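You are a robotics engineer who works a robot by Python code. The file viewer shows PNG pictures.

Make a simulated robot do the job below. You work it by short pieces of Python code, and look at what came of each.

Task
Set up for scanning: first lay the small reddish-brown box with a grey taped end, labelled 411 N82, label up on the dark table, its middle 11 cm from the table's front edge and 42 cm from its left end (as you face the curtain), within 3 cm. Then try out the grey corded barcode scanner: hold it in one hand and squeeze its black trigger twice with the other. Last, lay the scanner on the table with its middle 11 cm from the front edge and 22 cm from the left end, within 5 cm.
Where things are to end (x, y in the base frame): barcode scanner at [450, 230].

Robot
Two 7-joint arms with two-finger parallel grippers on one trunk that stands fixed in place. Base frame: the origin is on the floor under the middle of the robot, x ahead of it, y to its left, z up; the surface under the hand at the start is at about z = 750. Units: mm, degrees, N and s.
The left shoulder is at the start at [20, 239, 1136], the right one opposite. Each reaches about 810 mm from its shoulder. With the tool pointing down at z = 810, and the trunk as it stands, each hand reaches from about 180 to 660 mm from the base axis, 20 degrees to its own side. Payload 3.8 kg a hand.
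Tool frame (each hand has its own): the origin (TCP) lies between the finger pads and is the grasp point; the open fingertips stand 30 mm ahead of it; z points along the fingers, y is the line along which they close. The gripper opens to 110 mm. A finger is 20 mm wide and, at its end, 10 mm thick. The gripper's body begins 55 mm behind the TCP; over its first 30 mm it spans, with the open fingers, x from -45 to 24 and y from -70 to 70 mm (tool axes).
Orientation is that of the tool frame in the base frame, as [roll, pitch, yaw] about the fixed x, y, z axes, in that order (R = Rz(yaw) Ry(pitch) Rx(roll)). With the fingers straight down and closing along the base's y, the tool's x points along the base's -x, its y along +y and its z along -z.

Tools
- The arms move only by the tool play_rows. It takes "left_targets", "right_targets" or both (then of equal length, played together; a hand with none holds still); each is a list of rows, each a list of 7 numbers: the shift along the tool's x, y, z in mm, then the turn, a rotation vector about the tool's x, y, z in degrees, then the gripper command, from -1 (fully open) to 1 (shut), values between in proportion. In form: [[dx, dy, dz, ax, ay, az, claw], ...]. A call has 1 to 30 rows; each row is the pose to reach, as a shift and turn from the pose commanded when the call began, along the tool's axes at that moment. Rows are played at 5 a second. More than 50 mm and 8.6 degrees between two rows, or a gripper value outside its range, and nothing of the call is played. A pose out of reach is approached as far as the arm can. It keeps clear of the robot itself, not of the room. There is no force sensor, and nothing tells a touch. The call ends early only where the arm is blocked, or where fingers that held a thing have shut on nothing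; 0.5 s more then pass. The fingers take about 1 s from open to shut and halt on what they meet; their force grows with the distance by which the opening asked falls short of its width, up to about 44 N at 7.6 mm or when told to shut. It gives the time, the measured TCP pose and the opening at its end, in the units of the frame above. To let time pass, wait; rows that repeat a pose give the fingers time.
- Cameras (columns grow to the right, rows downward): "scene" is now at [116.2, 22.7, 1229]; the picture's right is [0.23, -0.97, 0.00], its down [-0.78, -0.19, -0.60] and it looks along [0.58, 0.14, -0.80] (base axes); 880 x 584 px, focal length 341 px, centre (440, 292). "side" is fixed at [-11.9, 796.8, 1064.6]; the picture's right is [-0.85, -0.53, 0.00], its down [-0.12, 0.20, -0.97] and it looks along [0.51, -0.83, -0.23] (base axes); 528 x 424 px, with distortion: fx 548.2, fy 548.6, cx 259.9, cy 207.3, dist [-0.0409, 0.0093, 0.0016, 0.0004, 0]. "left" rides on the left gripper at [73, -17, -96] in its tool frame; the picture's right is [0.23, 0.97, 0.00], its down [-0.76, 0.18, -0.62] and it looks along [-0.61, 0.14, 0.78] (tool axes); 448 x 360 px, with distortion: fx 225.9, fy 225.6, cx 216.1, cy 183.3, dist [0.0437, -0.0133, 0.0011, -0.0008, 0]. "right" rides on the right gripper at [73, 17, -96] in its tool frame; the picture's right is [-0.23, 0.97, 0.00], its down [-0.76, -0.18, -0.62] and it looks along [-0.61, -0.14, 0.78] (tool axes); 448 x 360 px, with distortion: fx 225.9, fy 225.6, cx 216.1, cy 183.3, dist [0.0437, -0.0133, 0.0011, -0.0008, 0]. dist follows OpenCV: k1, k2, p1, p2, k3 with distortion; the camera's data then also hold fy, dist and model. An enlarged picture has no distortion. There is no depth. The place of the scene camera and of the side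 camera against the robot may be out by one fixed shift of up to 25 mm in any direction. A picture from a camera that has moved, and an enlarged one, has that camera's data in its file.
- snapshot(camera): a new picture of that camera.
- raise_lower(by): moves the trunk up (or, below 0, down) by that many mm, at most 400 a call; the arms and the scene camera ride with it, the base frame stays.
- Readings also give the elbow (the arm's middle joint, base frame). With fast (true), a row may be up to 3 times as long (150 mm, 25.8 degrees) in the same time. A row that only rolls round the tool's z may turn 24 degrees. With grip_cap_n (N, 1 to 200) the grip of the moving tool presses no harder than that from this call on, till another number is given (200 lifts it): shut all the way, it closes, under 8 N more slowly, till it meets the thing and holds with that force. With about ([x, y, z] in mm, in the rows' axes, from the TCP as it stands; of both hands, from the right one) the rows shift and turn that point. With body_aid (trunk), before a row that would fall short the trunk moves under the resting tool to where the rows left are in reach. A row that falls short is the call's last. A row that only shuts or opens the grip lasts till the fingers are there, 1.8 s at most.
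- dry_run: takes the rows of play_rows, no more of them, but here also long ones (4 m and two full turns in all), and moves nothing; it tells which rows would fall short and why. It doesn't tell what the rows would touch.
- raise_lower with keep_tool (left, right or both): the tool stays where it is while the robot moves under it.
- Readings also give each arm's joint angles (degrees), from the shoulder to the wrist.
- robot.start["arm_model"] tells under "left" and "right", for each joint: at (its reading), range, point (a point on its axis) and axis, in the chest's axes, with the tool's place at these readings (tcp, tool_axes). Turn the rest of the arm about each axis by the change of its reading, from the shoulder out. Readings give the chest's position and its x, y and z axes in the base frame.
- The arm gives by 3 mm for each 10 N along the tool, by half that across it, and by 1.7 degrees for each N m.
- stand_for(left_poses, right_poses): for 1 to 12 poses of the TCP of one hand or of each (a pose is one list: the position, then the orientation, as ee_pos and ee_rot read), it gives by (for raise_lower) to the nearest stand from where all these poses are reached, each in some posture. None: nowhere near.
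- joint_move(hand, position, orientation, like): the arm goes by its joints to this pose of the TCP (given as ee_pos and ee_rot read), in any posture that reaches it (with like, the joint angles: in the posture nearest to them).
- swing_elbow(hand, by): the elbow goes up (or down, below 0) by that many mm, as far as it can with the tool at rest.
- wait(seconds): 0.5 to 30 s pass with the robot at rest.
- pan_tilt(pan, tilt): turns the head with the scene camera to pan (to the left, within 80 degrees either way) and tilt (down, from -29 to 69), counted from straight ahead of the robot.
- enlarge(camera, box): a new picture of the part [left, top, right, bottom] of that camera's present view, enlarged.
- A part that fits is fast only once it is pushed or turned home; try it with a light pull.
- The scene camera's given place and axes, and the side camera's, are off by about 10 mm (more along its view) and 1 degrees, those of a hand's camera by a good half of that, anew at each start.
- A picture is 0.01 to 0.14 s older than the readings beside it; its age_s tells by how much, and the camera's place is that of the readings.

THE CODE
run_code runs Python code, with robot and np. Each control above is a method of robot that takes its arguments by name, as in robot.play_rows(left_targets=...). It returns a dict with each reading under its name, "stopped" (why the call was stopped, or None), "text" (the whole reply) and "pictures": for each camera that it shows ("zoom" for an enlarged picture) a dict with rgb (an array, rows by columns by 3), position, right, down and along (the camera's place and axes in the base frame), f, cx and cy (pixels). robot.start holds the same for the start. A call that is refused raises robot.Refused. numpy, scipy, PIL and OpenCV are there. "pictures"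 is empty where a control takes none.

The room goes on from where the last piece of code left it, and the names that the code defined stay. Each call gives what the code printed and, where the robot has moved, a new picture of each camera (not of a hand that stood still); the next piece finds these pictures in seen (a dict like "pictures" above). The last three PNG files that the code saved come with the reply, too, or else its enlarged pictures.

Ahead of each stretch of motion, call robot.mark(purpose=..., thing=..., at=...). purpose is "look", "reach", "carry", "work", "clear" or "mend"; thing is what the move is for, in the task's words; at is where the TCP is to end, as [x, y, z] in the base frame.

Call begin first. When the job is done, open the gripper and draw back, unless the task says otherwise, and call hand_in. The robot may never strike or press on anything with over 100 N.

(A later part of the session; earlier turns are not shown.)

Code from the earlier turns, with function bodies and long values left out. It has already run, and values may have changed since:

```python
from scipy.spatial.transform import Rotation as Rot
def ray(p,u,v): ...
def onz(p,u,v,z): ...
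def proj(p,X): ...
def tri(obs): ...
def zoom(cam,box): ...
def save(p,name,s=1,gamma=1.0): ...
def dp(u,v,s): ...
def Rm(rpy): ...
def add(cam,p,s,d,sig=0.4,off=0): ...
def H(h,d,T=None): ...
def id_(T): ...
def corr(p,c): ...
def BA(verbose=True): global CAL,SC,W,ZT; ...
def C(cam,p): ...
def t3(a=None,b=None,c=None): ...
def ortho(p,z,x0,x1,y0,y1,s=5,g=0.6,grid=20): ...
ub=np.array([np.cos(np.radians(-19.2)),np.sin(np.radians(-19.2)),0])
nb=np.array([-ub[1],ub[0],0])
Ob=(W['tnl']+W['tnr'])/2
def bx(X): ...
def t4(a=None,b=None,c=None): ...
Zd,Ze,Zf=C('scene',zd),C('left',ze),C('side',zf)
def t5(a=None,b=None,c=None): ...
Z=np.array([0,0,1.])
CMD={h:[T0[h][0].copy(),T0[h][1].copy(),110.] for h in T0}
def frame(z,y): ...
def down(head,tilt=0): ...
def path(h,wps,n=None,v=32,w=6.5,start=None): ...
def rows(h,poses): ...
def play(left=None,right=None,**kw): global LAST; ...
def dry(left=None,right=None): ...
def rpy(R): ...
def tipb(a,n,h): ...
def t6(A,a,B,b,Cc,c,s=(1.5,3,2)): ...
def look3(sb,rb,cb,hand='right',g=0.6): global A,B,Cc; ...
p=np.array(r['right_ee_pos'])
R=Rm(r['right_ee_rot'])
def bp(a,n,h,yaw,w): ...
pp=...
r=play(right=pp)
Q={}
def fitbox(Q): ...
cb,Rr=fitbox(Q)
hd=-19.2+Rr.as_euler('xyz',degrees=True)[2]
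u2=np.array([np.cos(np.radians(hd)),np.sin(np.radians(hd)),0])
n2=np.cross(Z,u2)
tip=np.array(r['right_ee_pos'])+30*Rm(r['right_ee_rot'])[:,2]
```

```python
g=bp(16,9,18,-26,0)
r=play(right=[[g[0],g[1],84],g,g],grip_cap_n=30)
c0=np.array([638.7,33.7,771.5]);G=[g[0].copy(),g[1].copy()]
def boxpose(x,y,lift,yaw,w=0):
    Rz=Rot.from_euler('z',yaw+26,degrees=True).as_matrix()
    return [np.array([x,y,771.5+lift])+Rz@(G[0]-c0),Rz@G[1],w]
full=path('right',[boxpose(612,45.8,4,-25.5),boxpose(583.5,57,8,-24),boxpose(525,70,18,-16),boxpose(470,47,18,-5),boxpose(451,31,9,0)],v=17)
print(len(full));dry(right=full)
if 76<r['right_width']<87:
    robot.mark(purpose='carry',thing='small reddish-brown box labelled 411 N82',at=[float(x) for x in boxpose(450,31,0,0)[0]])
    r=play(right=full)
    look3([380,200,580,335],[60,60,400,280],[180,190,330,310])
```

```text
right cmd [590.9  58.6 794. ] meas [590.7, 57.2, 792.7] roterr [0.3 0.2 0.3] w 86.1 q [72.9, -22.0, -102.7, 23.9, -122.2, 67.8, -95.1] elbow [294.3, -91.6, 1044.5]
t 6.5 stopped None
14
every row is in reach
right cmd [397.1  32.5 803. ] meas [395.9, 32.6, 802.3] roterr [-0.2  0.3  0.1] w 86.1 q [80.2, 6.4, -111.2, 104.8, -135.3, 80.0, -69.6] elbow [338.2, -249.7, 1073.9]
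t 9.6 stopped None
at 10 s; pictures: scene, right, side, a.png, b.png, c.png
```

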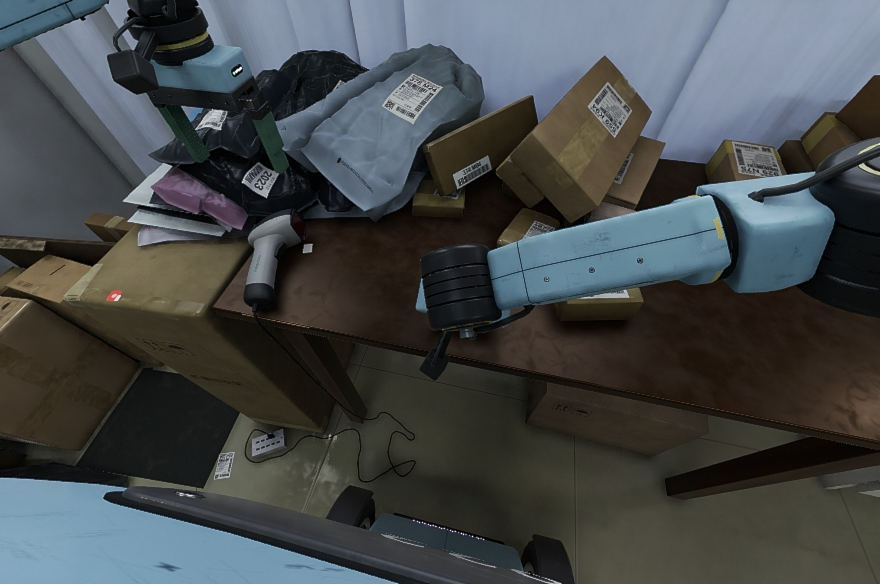

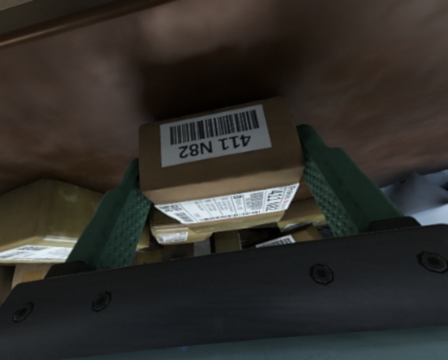

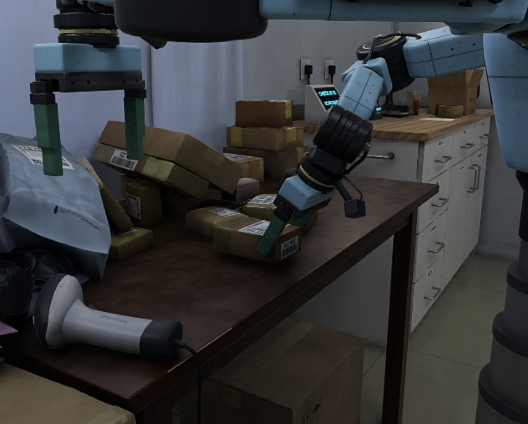

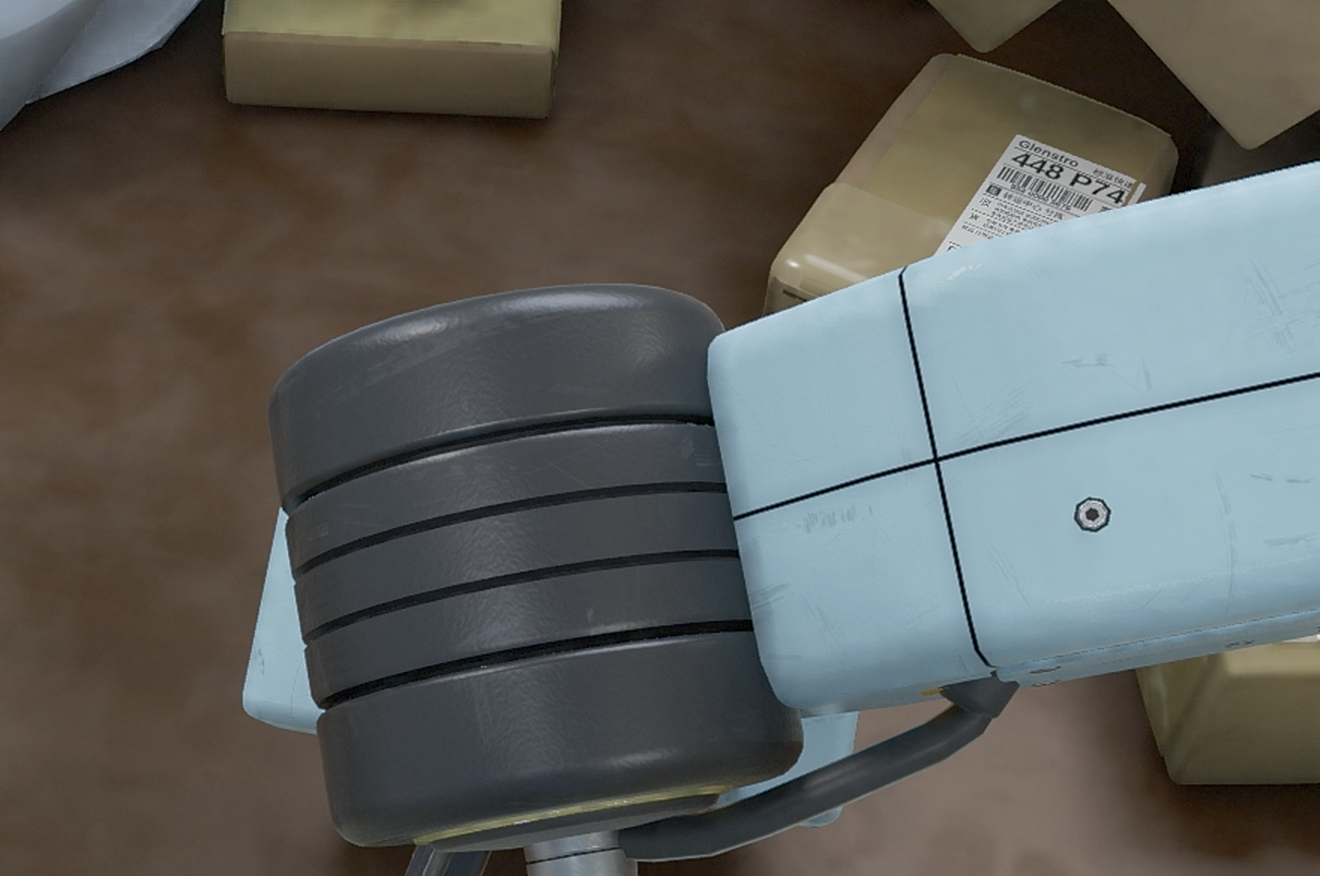

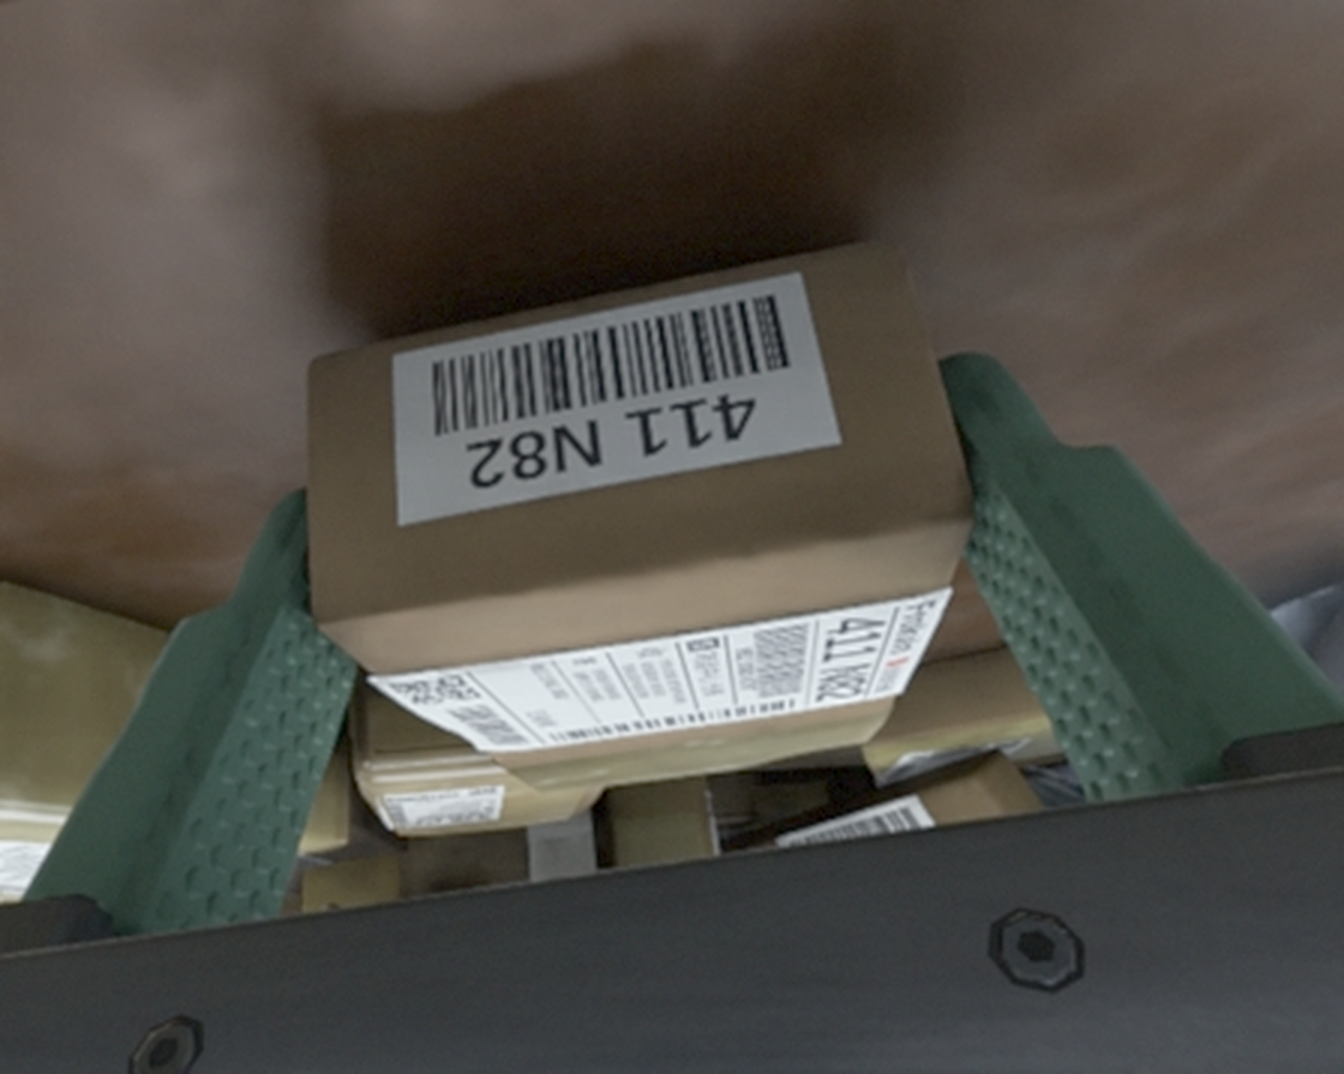

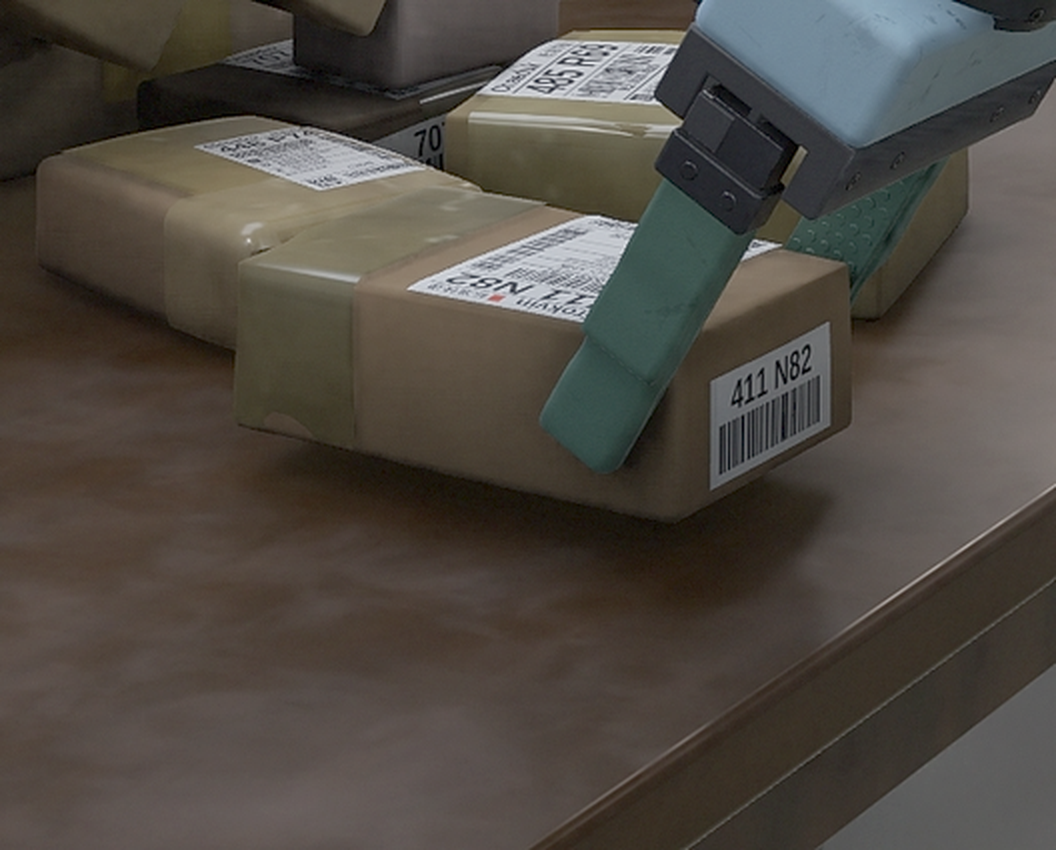

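```python
Q={}
for nm,a,b,c in [('F1',None,(842,444),(710,381)),('F2',None,(398,526),(830,321)),('F3',None,(392,354),(831,425)),('F4',None,(801,272),(710,491)),('L2',None,(898,693),(407,289)),('L4',None,(366,677),(783,246)),('L3',None,(481,751),(590,215))]:
    X,e=t6(A,a,B,b,Cc,c);Q[nm]=X;print(nm,X,e)
cb,Rr=fitbox(Q);print(cb,Rr.as_euler('xyz',degrees=True))
print('edge',[onz(Cc,*dp(*uv,2),749).round(1) for uv in[(535,848),(800,662),(1054,487)]])
print('left end',[onz(Ze,*dp(*uv,2.5),749).round(1) for uv in[(940,2),(735,530)]])
RLh=frame([0,-1,0],[0,0,-1]);RRh=frame([0,1,0],[0,0,1])
Rg=down(19.5,5.4);cg=np.array([408,388.3,772.7])
for c in ([420,170,930],[420,130,930],[410,170,900],[420,200,930]):
    c=np.array(c,float);print(c)
    dry(left=path('left',[(cg-14*Rg[:,2],Rg,70),([408,370,850],Rg,70),(c+[0,14,0],RLh,70)],n=26),right=path('right',[([385,30,860],down(0,25),100),(c+[35,-130,0],RRh,80),(c+[40,-10,0],RRh,80)],n=26))
```

```text
F1 [388.4  61.6 790.4] [0.1, 0.1]
F2 [387.2   5.7 790.3] [0.1, 0.1]
F3 [386.3   5.9 764.3] [0.0, 0.0]
F4 [388.1  61.7 764.2] [0.1, 0.1]
L2 [463.5  72.3 803.1] [0.0, 0.0]
L4 [407.5  -8.1 802.2] [0.0, 0.0]
L3 [463.2  -9.7 801.5] [0.1, 0.1]
[450.28874278  31.80591752 780.17979283] [ 0.32457922  0.5148047  17.03375284]
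edge [array([338.5, 216.6, 749. ]), array([339.6, 108.6, 749. ]), array([339.9, -21.2, 749. ])]
left end [array([360.4, 453.7, 749. ]), array([466.8, 453.6, 749. ])]
[420. 170. 930.]
every row is in reach
[420. 130. 930.]
every row is in reach
[410. 170. 900.]
every row is in reach
[420. 200. 930.]
every row is in reach
at 10 s; pictures: scene, side
```

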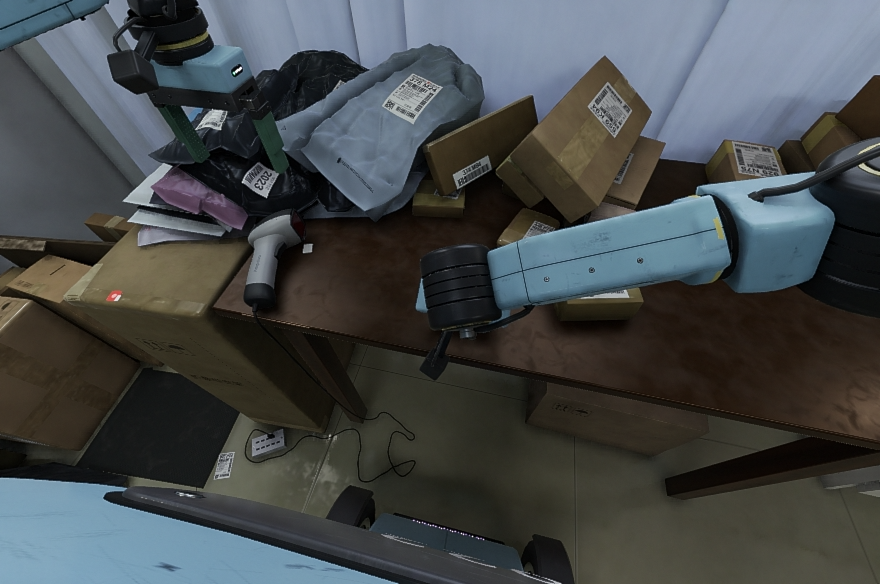

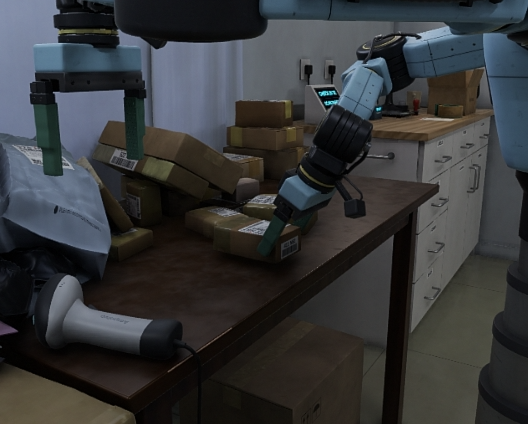

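```python
r=play(right=[boxpose(450.6,30.6,4,0),boxpose(450.5,30.5,1,0),boxpose(450.5,30.5,-0.3,0)])
stage=np.array([440,60,925.])
robot.mark(purpose='clear',thing='small reddish-brown box labelled 411 N82',at=[float(x) for x in stage])
r=play(right=[boxpose(450.5,30.5,-0.3,0,104)])
p0,R0,_=CMD['right']
pr=path('right',[(p0+[-8,0,52],R0,104),(stage,RRh,84)],n=19)
hover=cg-75*Rg[:,2]
pl=path('left',[(hover,Rg,72)],n=19)
dry(left=pl,right=pr)
r=play(left=pl,right=pr)
look3([200,200,350,330],[40,40,400,280],[20,240,220,400],hand='left')
```

```text
right cmd [396.6  32.  793.7] meas [396.3, 31.7, 793.6] roterr [0.  0.2 0.1] w 86.1 q [79.3, 6.0, -111.9, 103.8, -136.3, 79.5, -69.4] elbow [336.1, -243.3, 1063.1]
t 10.5 stopped None
right cmd [396.6  32.  793.7] meas [396.1, 31.5, 793.2] roterr [ 0.   0.2 -0. ] w 104.2 q [79.3, 6.0, -112.0, 103.8, -136.3, 79.4, -69.4] elbow [336.1, -243.3, 1063.1]
t 11.2 stopped None
every row is in reach
left cmd [401.3 385.9 847.4] meas [402.0, 384.4, 847.7] roterr [-0.1  0.2  0.2] w 73.1 q [67.7, 72.3, -81.6, 110.3, -105.5, 77.6, -121.3] elbow [138.8, 537.1, 1093.4]
right cmd [440.  60. 925.] meas [438.6, 59.1, 924.3] roterr [-0.1 -0.1 -0. ] w 84.1 q [40.8, 23.8, -56.9, 89.7, -50.7, 40.1, -171.5] elbow [232.4, -346.4, 918.5]
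t 15.5 stopped None
at 15 s; pictures: scene, right, left, side, a.png, b.png, c.png
```

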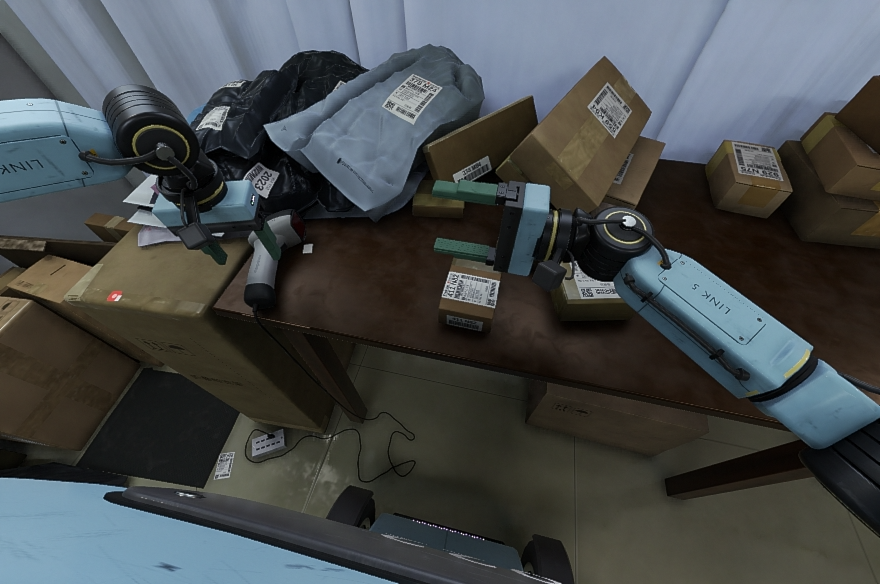

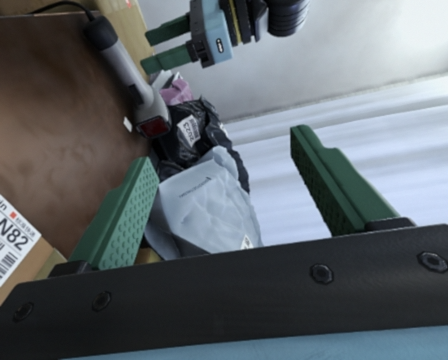

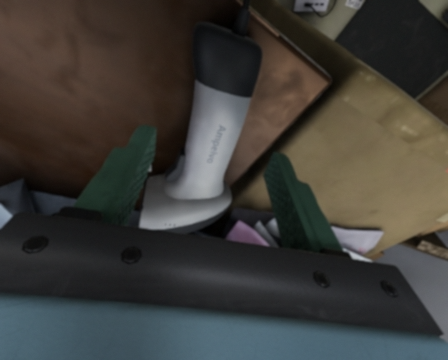

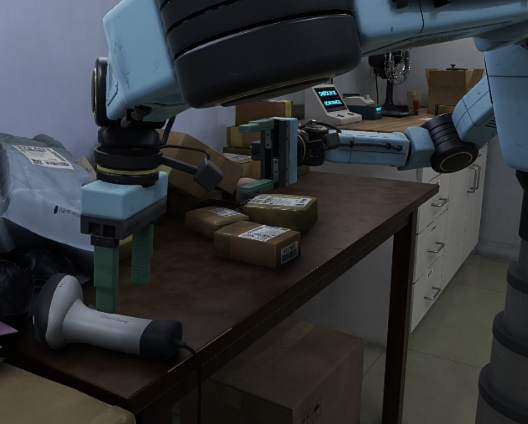

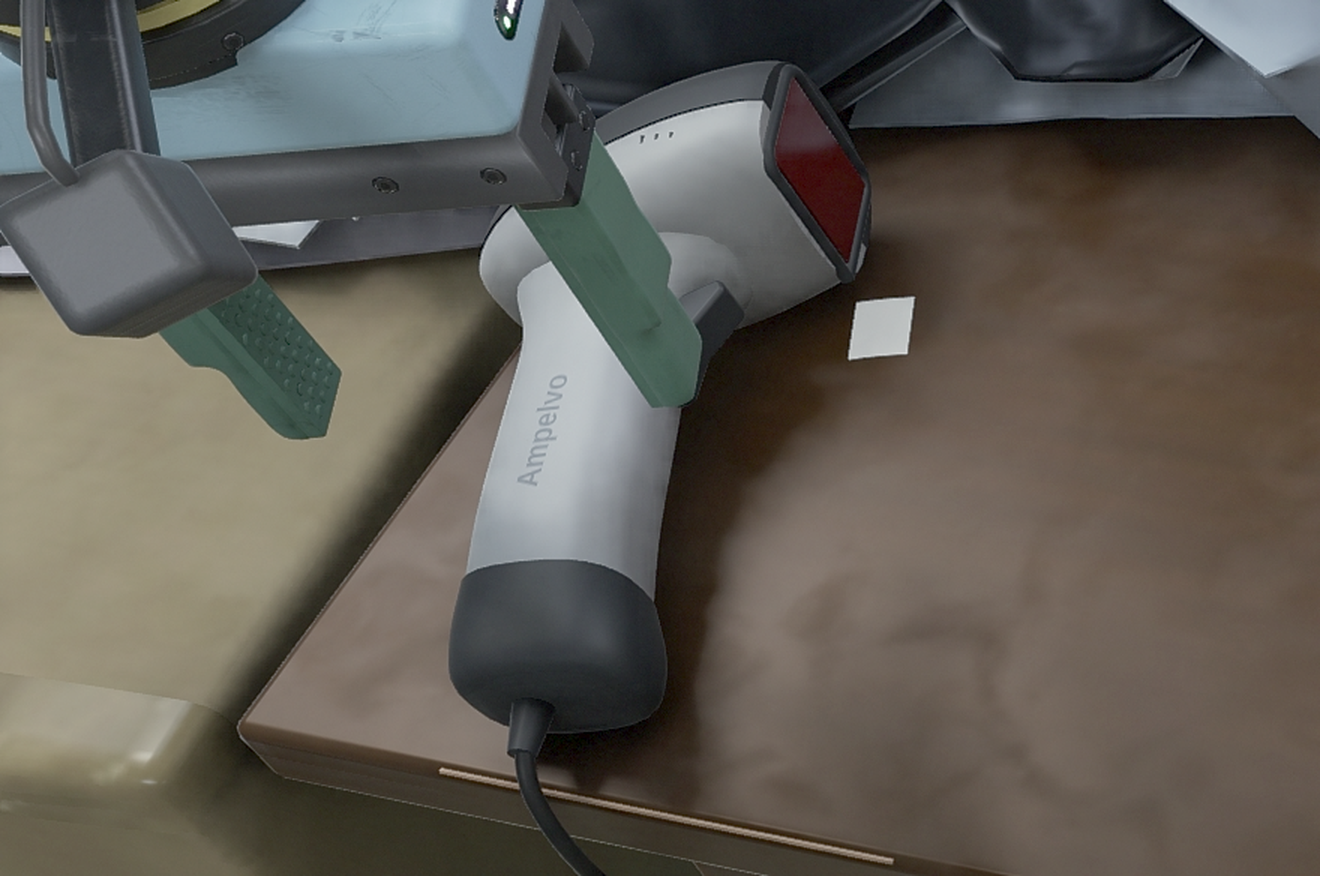

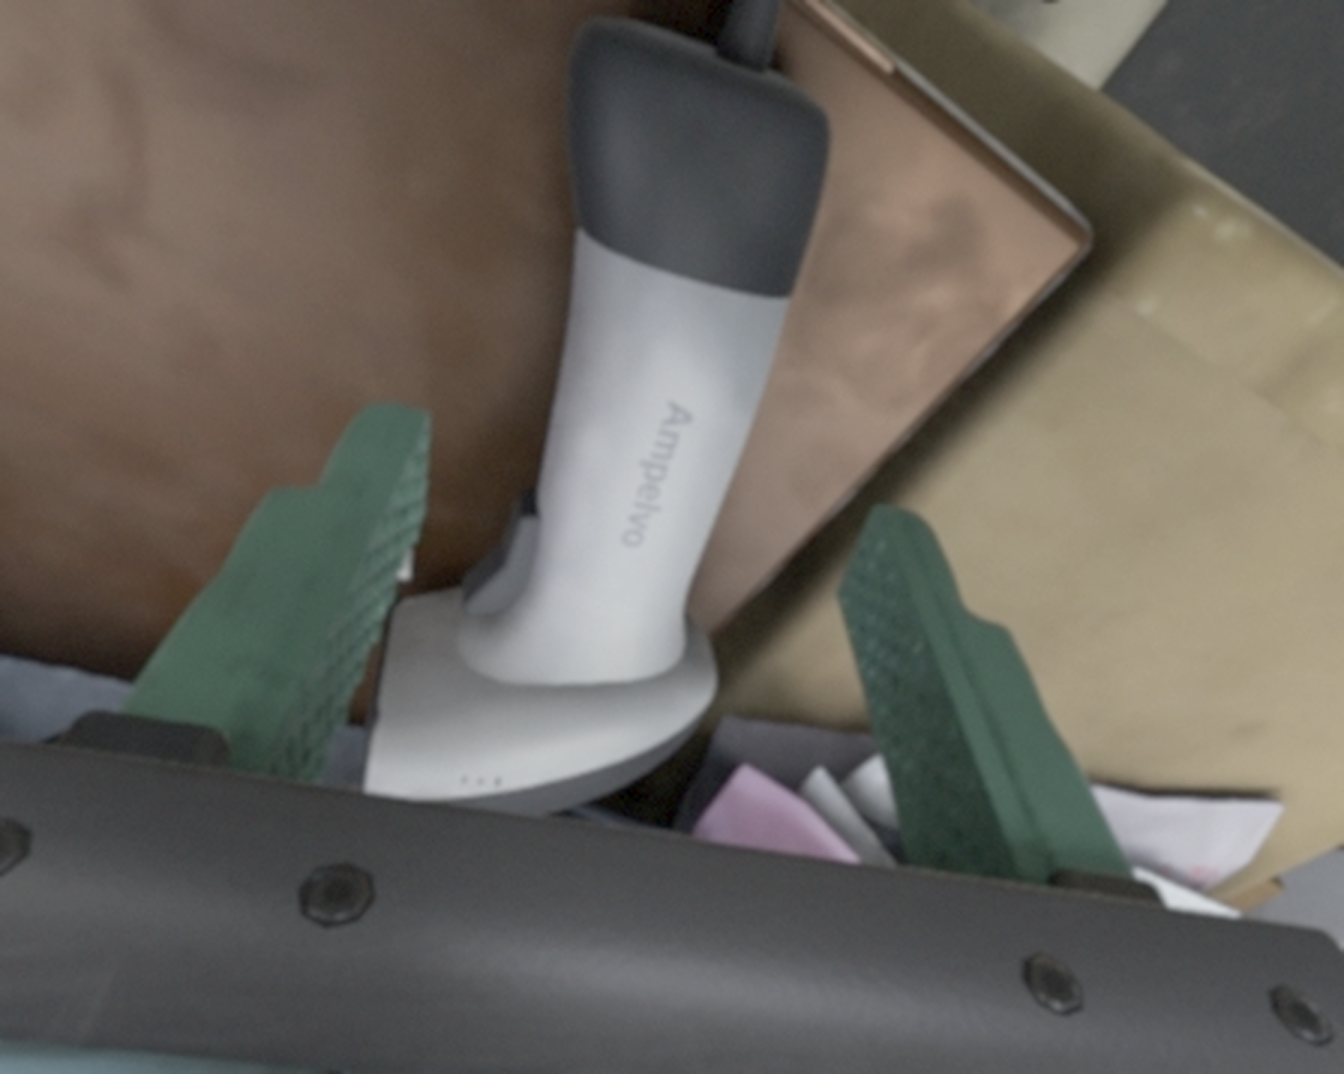

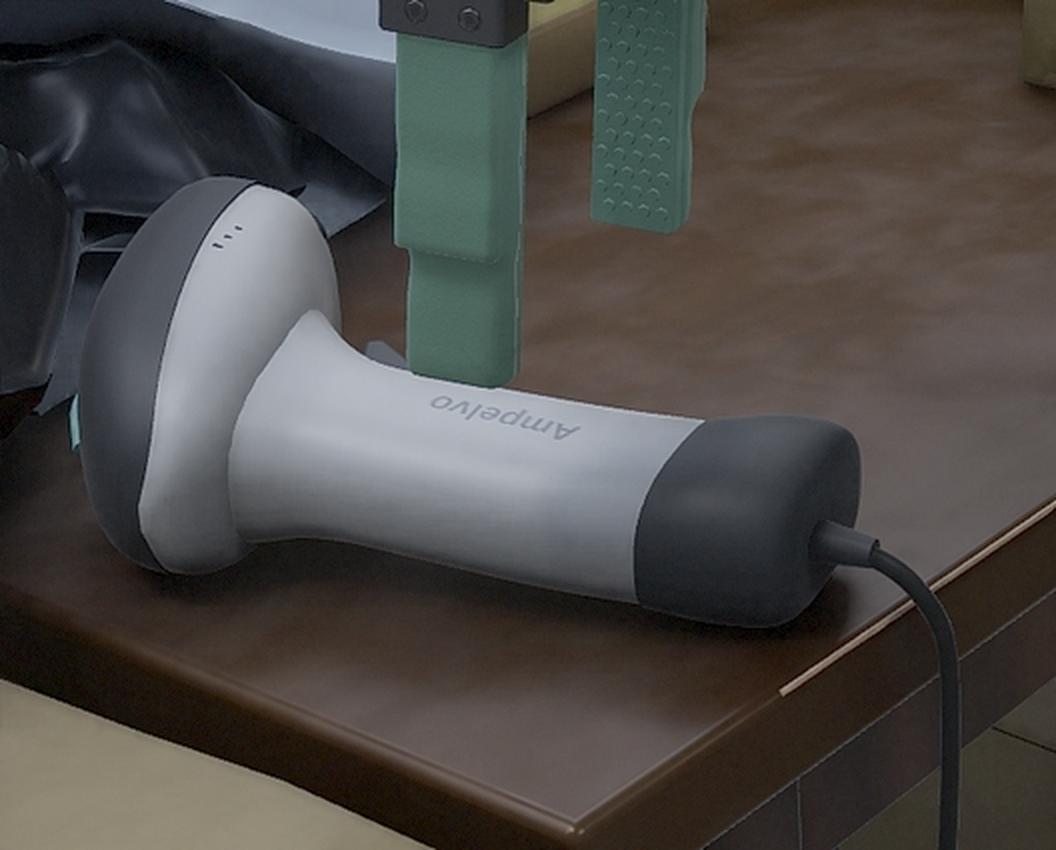

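```python
us,fs,ss=-Rg[:,0],-Rg[:,1],-Rg[:,2]
def onplane(p,u,v,P0,n):
    o,d=ray(p,u,v);return o+d*((P0-o)@n)/(d@n)
def sc(X): X=np.array(X)-cg;return np.array([X@us,X@fs,X@ss]).round(1)
print('front',[sc(onplane(B,*dp(*uv,3),cg,ss)) for uv in[(579,232),(563,350),(549,430),(538,490)]])
print('back',[sc(onplane(B,*dp(*uv,3),cg,ss)) for uv in[(790,298),(762,400),(729,490),(700,570),(688,615)]])
for nm,a,b,c in[('o',(558,381),(633,538),(442,403)),('d2',(656,137),(481,781),(229,236)),('tc',(242,724),(1088,238),(576,831))]:
    X,e=t6(A,a,B,b,Cc,c);print(nm,X,e,sc(X),((proj(B,W[nm])[0]+.5)*3-.5-b).round(1))
zr=zoom('right',[70,0,200,150]);save(zr,'a.png',3,0.55)
zs=zoom('scene',[410,240,530,345]);save(zs,'b.png',1,0.6)
```

```text
front [array([-28. ,  21.5,  -0. ]), array([-5.1, 20.8,  0. ]), array([13.1, 21. , -0. ]), array([28.3, 21.2, -0. ])]
back [array([-25.3, -20.9,   0. ]), array([ -3.8, -21.9,  -0. ]), array([ 18.6, -21.1,   0. ]), array([ 41.6, -20.3,   0. ]), array([ 55.7, -20.9,  -0. ])]
o [430.  397.2 790.5] [0.5, 1.0, 0.5] [25.3 -1.  15.5] [ 3.9 -5.1]
d2 [496.4 396.  814.4] [0.6, 1.0, 0.4] [89.4 22.3 33.4] [ 3.3 -5. ]
tc [339.2 452.1 747.9] [0.3, 0.3, 0.2] [-45.7 -83.1 -20.6] [ 3.3 -1.8]
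at 15 s; pictures: a.png, b.png
```

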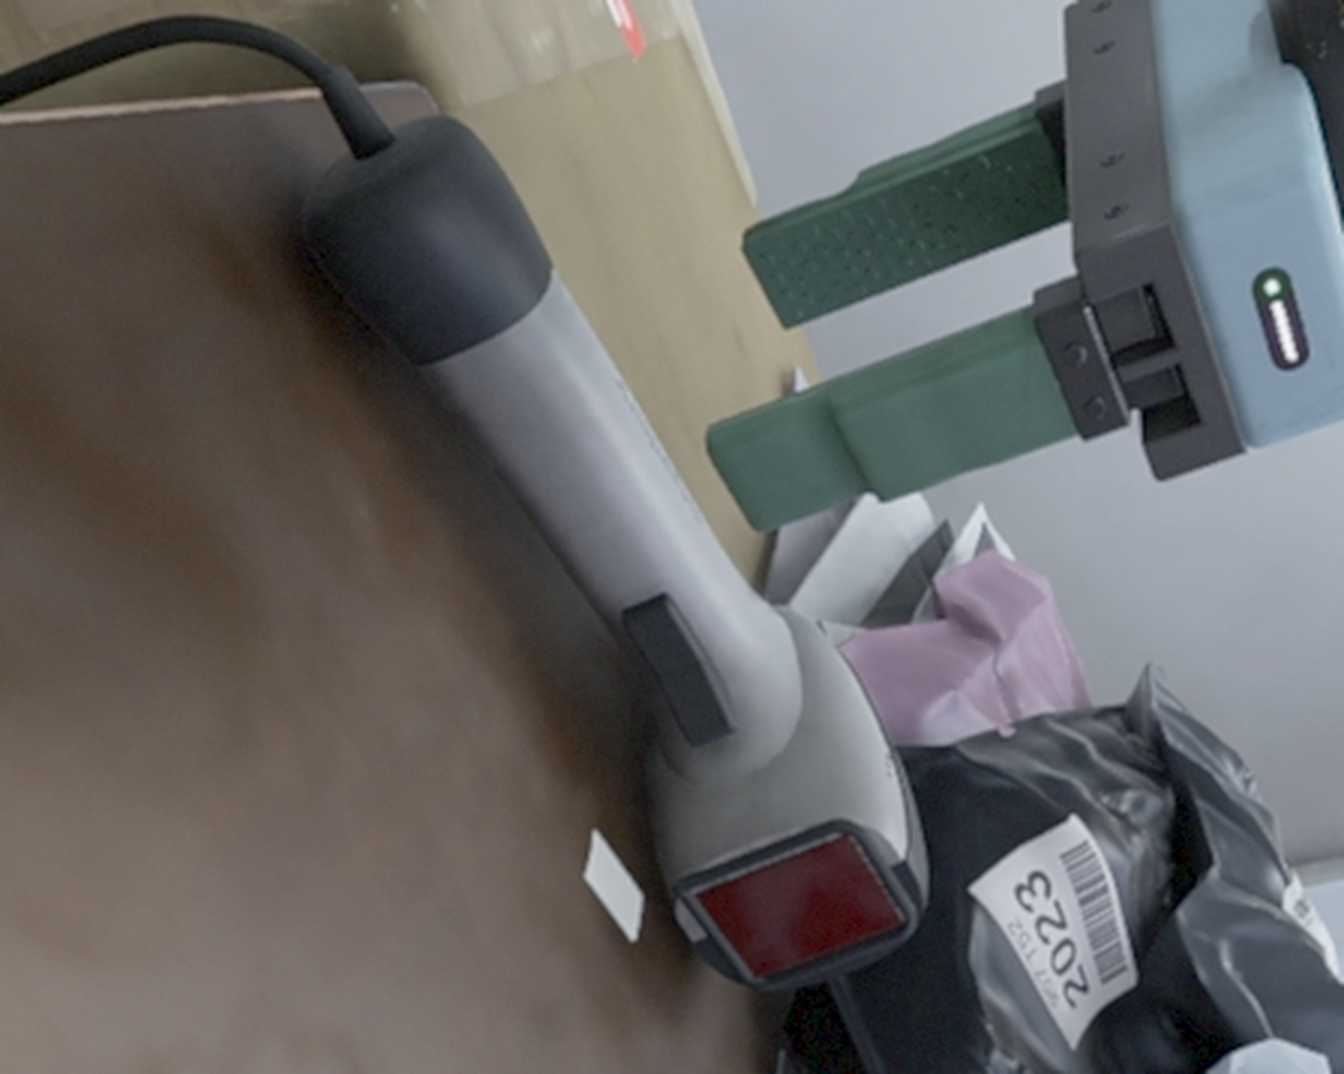

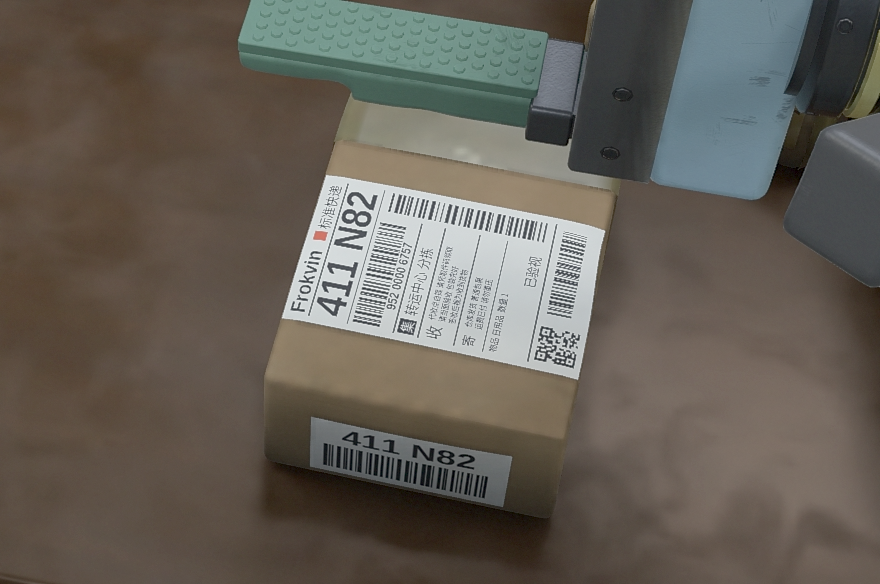

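```python
gp=cg+14*ss+[0,0.5,0]
robot.mark(purpose='reach',thing='grey corded barcode scanner',at=[float(x) for x in gp])
pl=path('left',[(gp,Rg,62)],n=5)
r=play(left=pl+[[gp,Rg,0]],grip_cap_n=200)
look3([200,200,350,330],[40,40,400,280],[20,240,220,400],hand='left')
chold=np.array([402,175,925.])
pl=path('left',[(gp+[-5,-6,48],Rg,0),(chold+[0,14,0],RLh,0)],n=20)
dry(left=pl)
```

```text
left cmd [406.8 388.4 786.6] meas [406.3, 388.1, 786.4] roterr [ 0.  -0.3  0.1] w 40.3 q [61.7, 69.0, -84.1, 104.4, -110.3, 69.7, -121.8] elbow [145.2, 528.2, 1067.5]
t 17.8 stopped None
every row is in reach
at 18 s; pictures: scene, left, side, a.png, b.png, c.png
```

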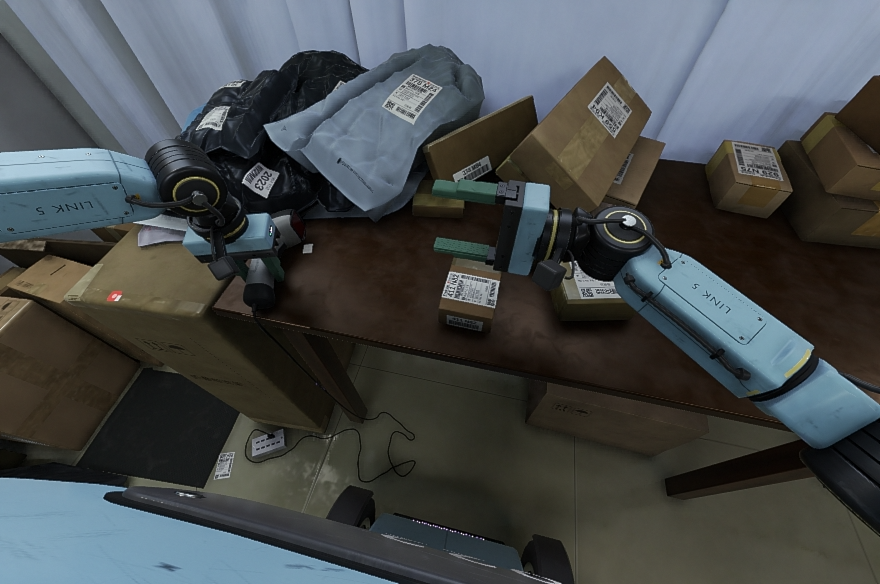

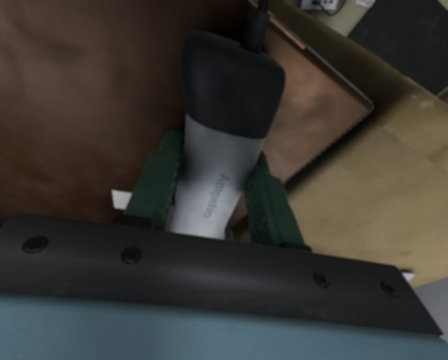

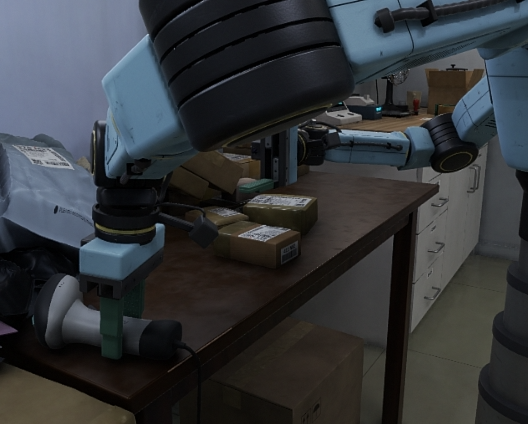

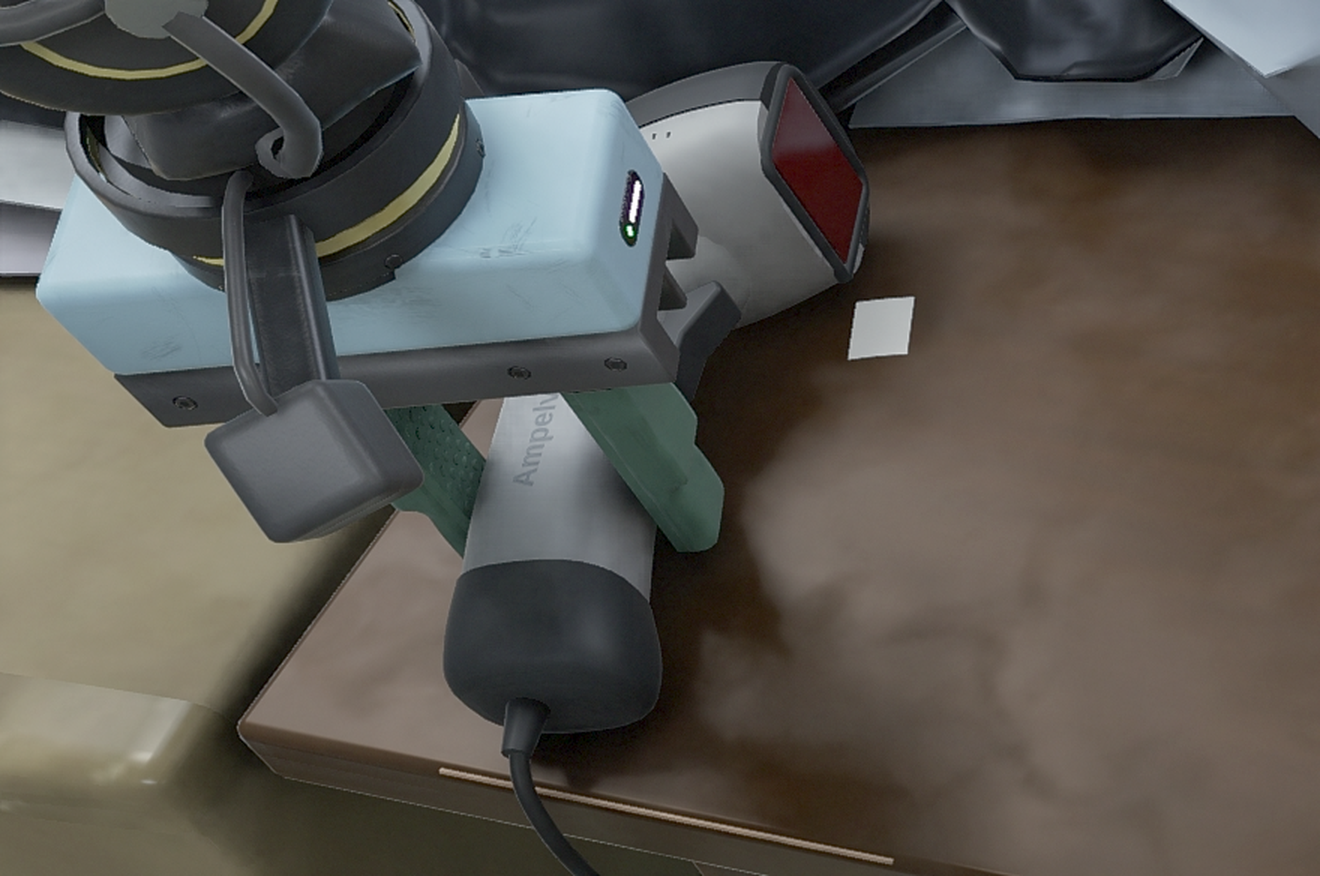

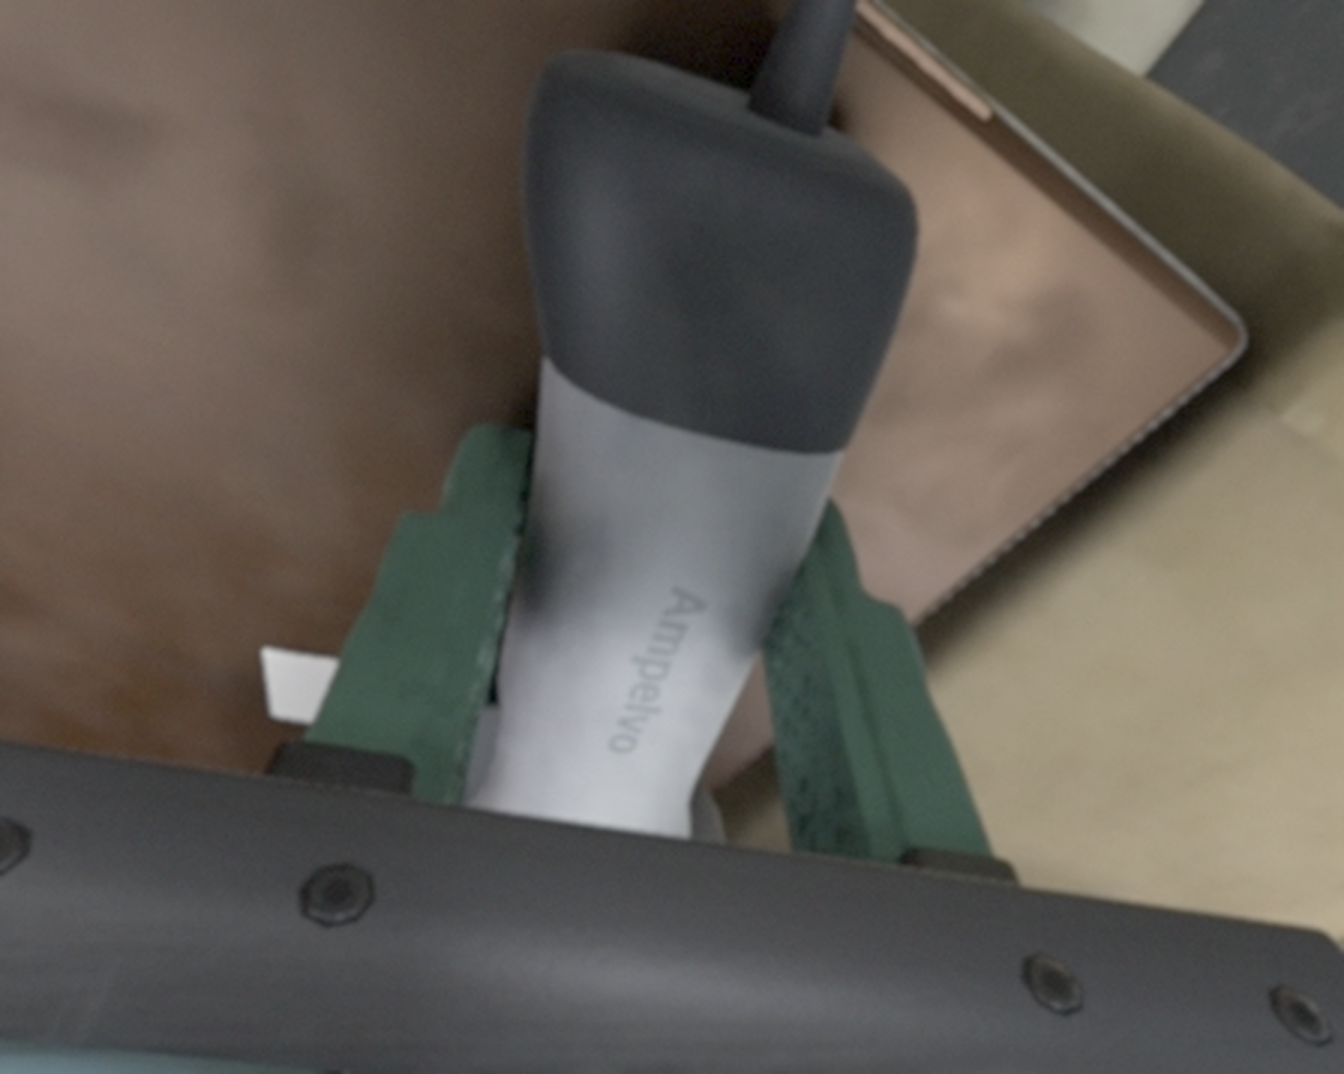

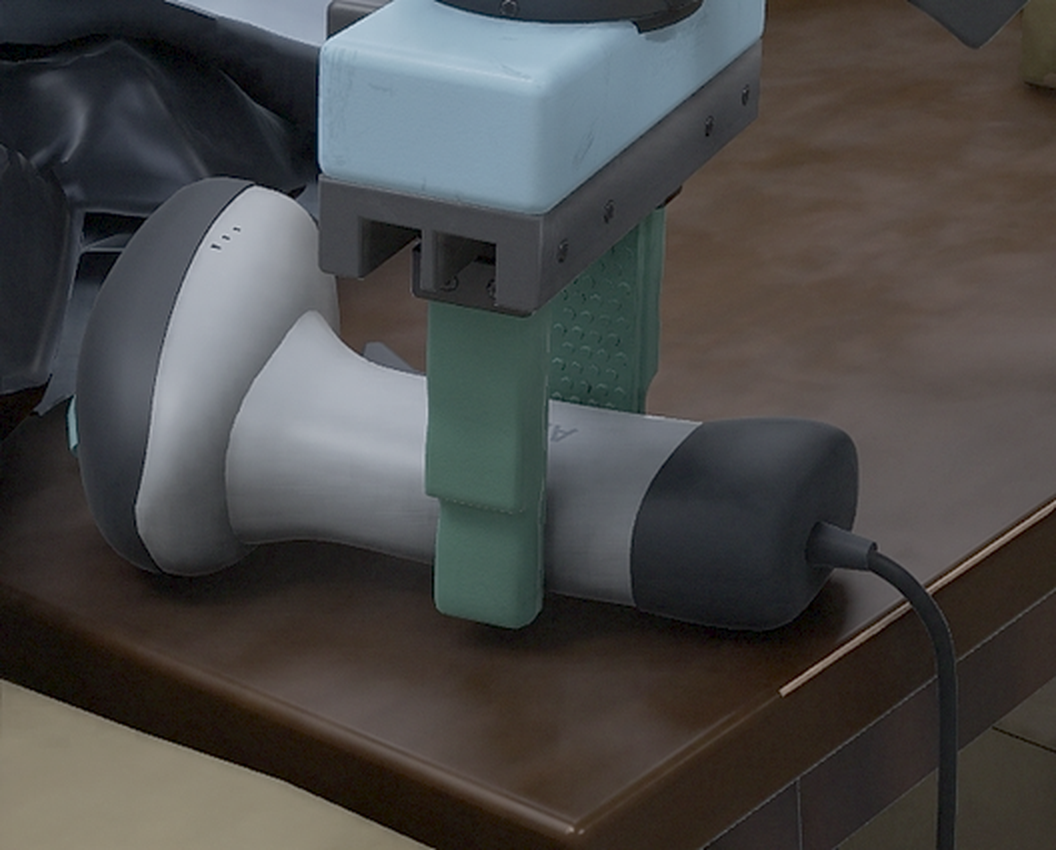

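```python
Bgrip=B
robot.mark(purpose='carry',thing='grey corded barcode scanner',at=[float(x) for x in chold+[0,14,0]])
r=play(left=pl)
look3([270,130,480,290],[40,40,400,328],[100,110,300,270],hand='right')
```

```text
left cmd [402. 189. 925.] meas [402.2, 187.1, 925.4] roterr [-0.2 -0.2 -0. ] w 40.3 q [15.3, 42.5, -18.4, 96.4, -47.4, 72.0, -172.3] elbow [114.2, 449.3, 907.5]
t 22.3 stopped None
at 22 s; pictures: scene, left, side, a.png, b.png, c.png
```

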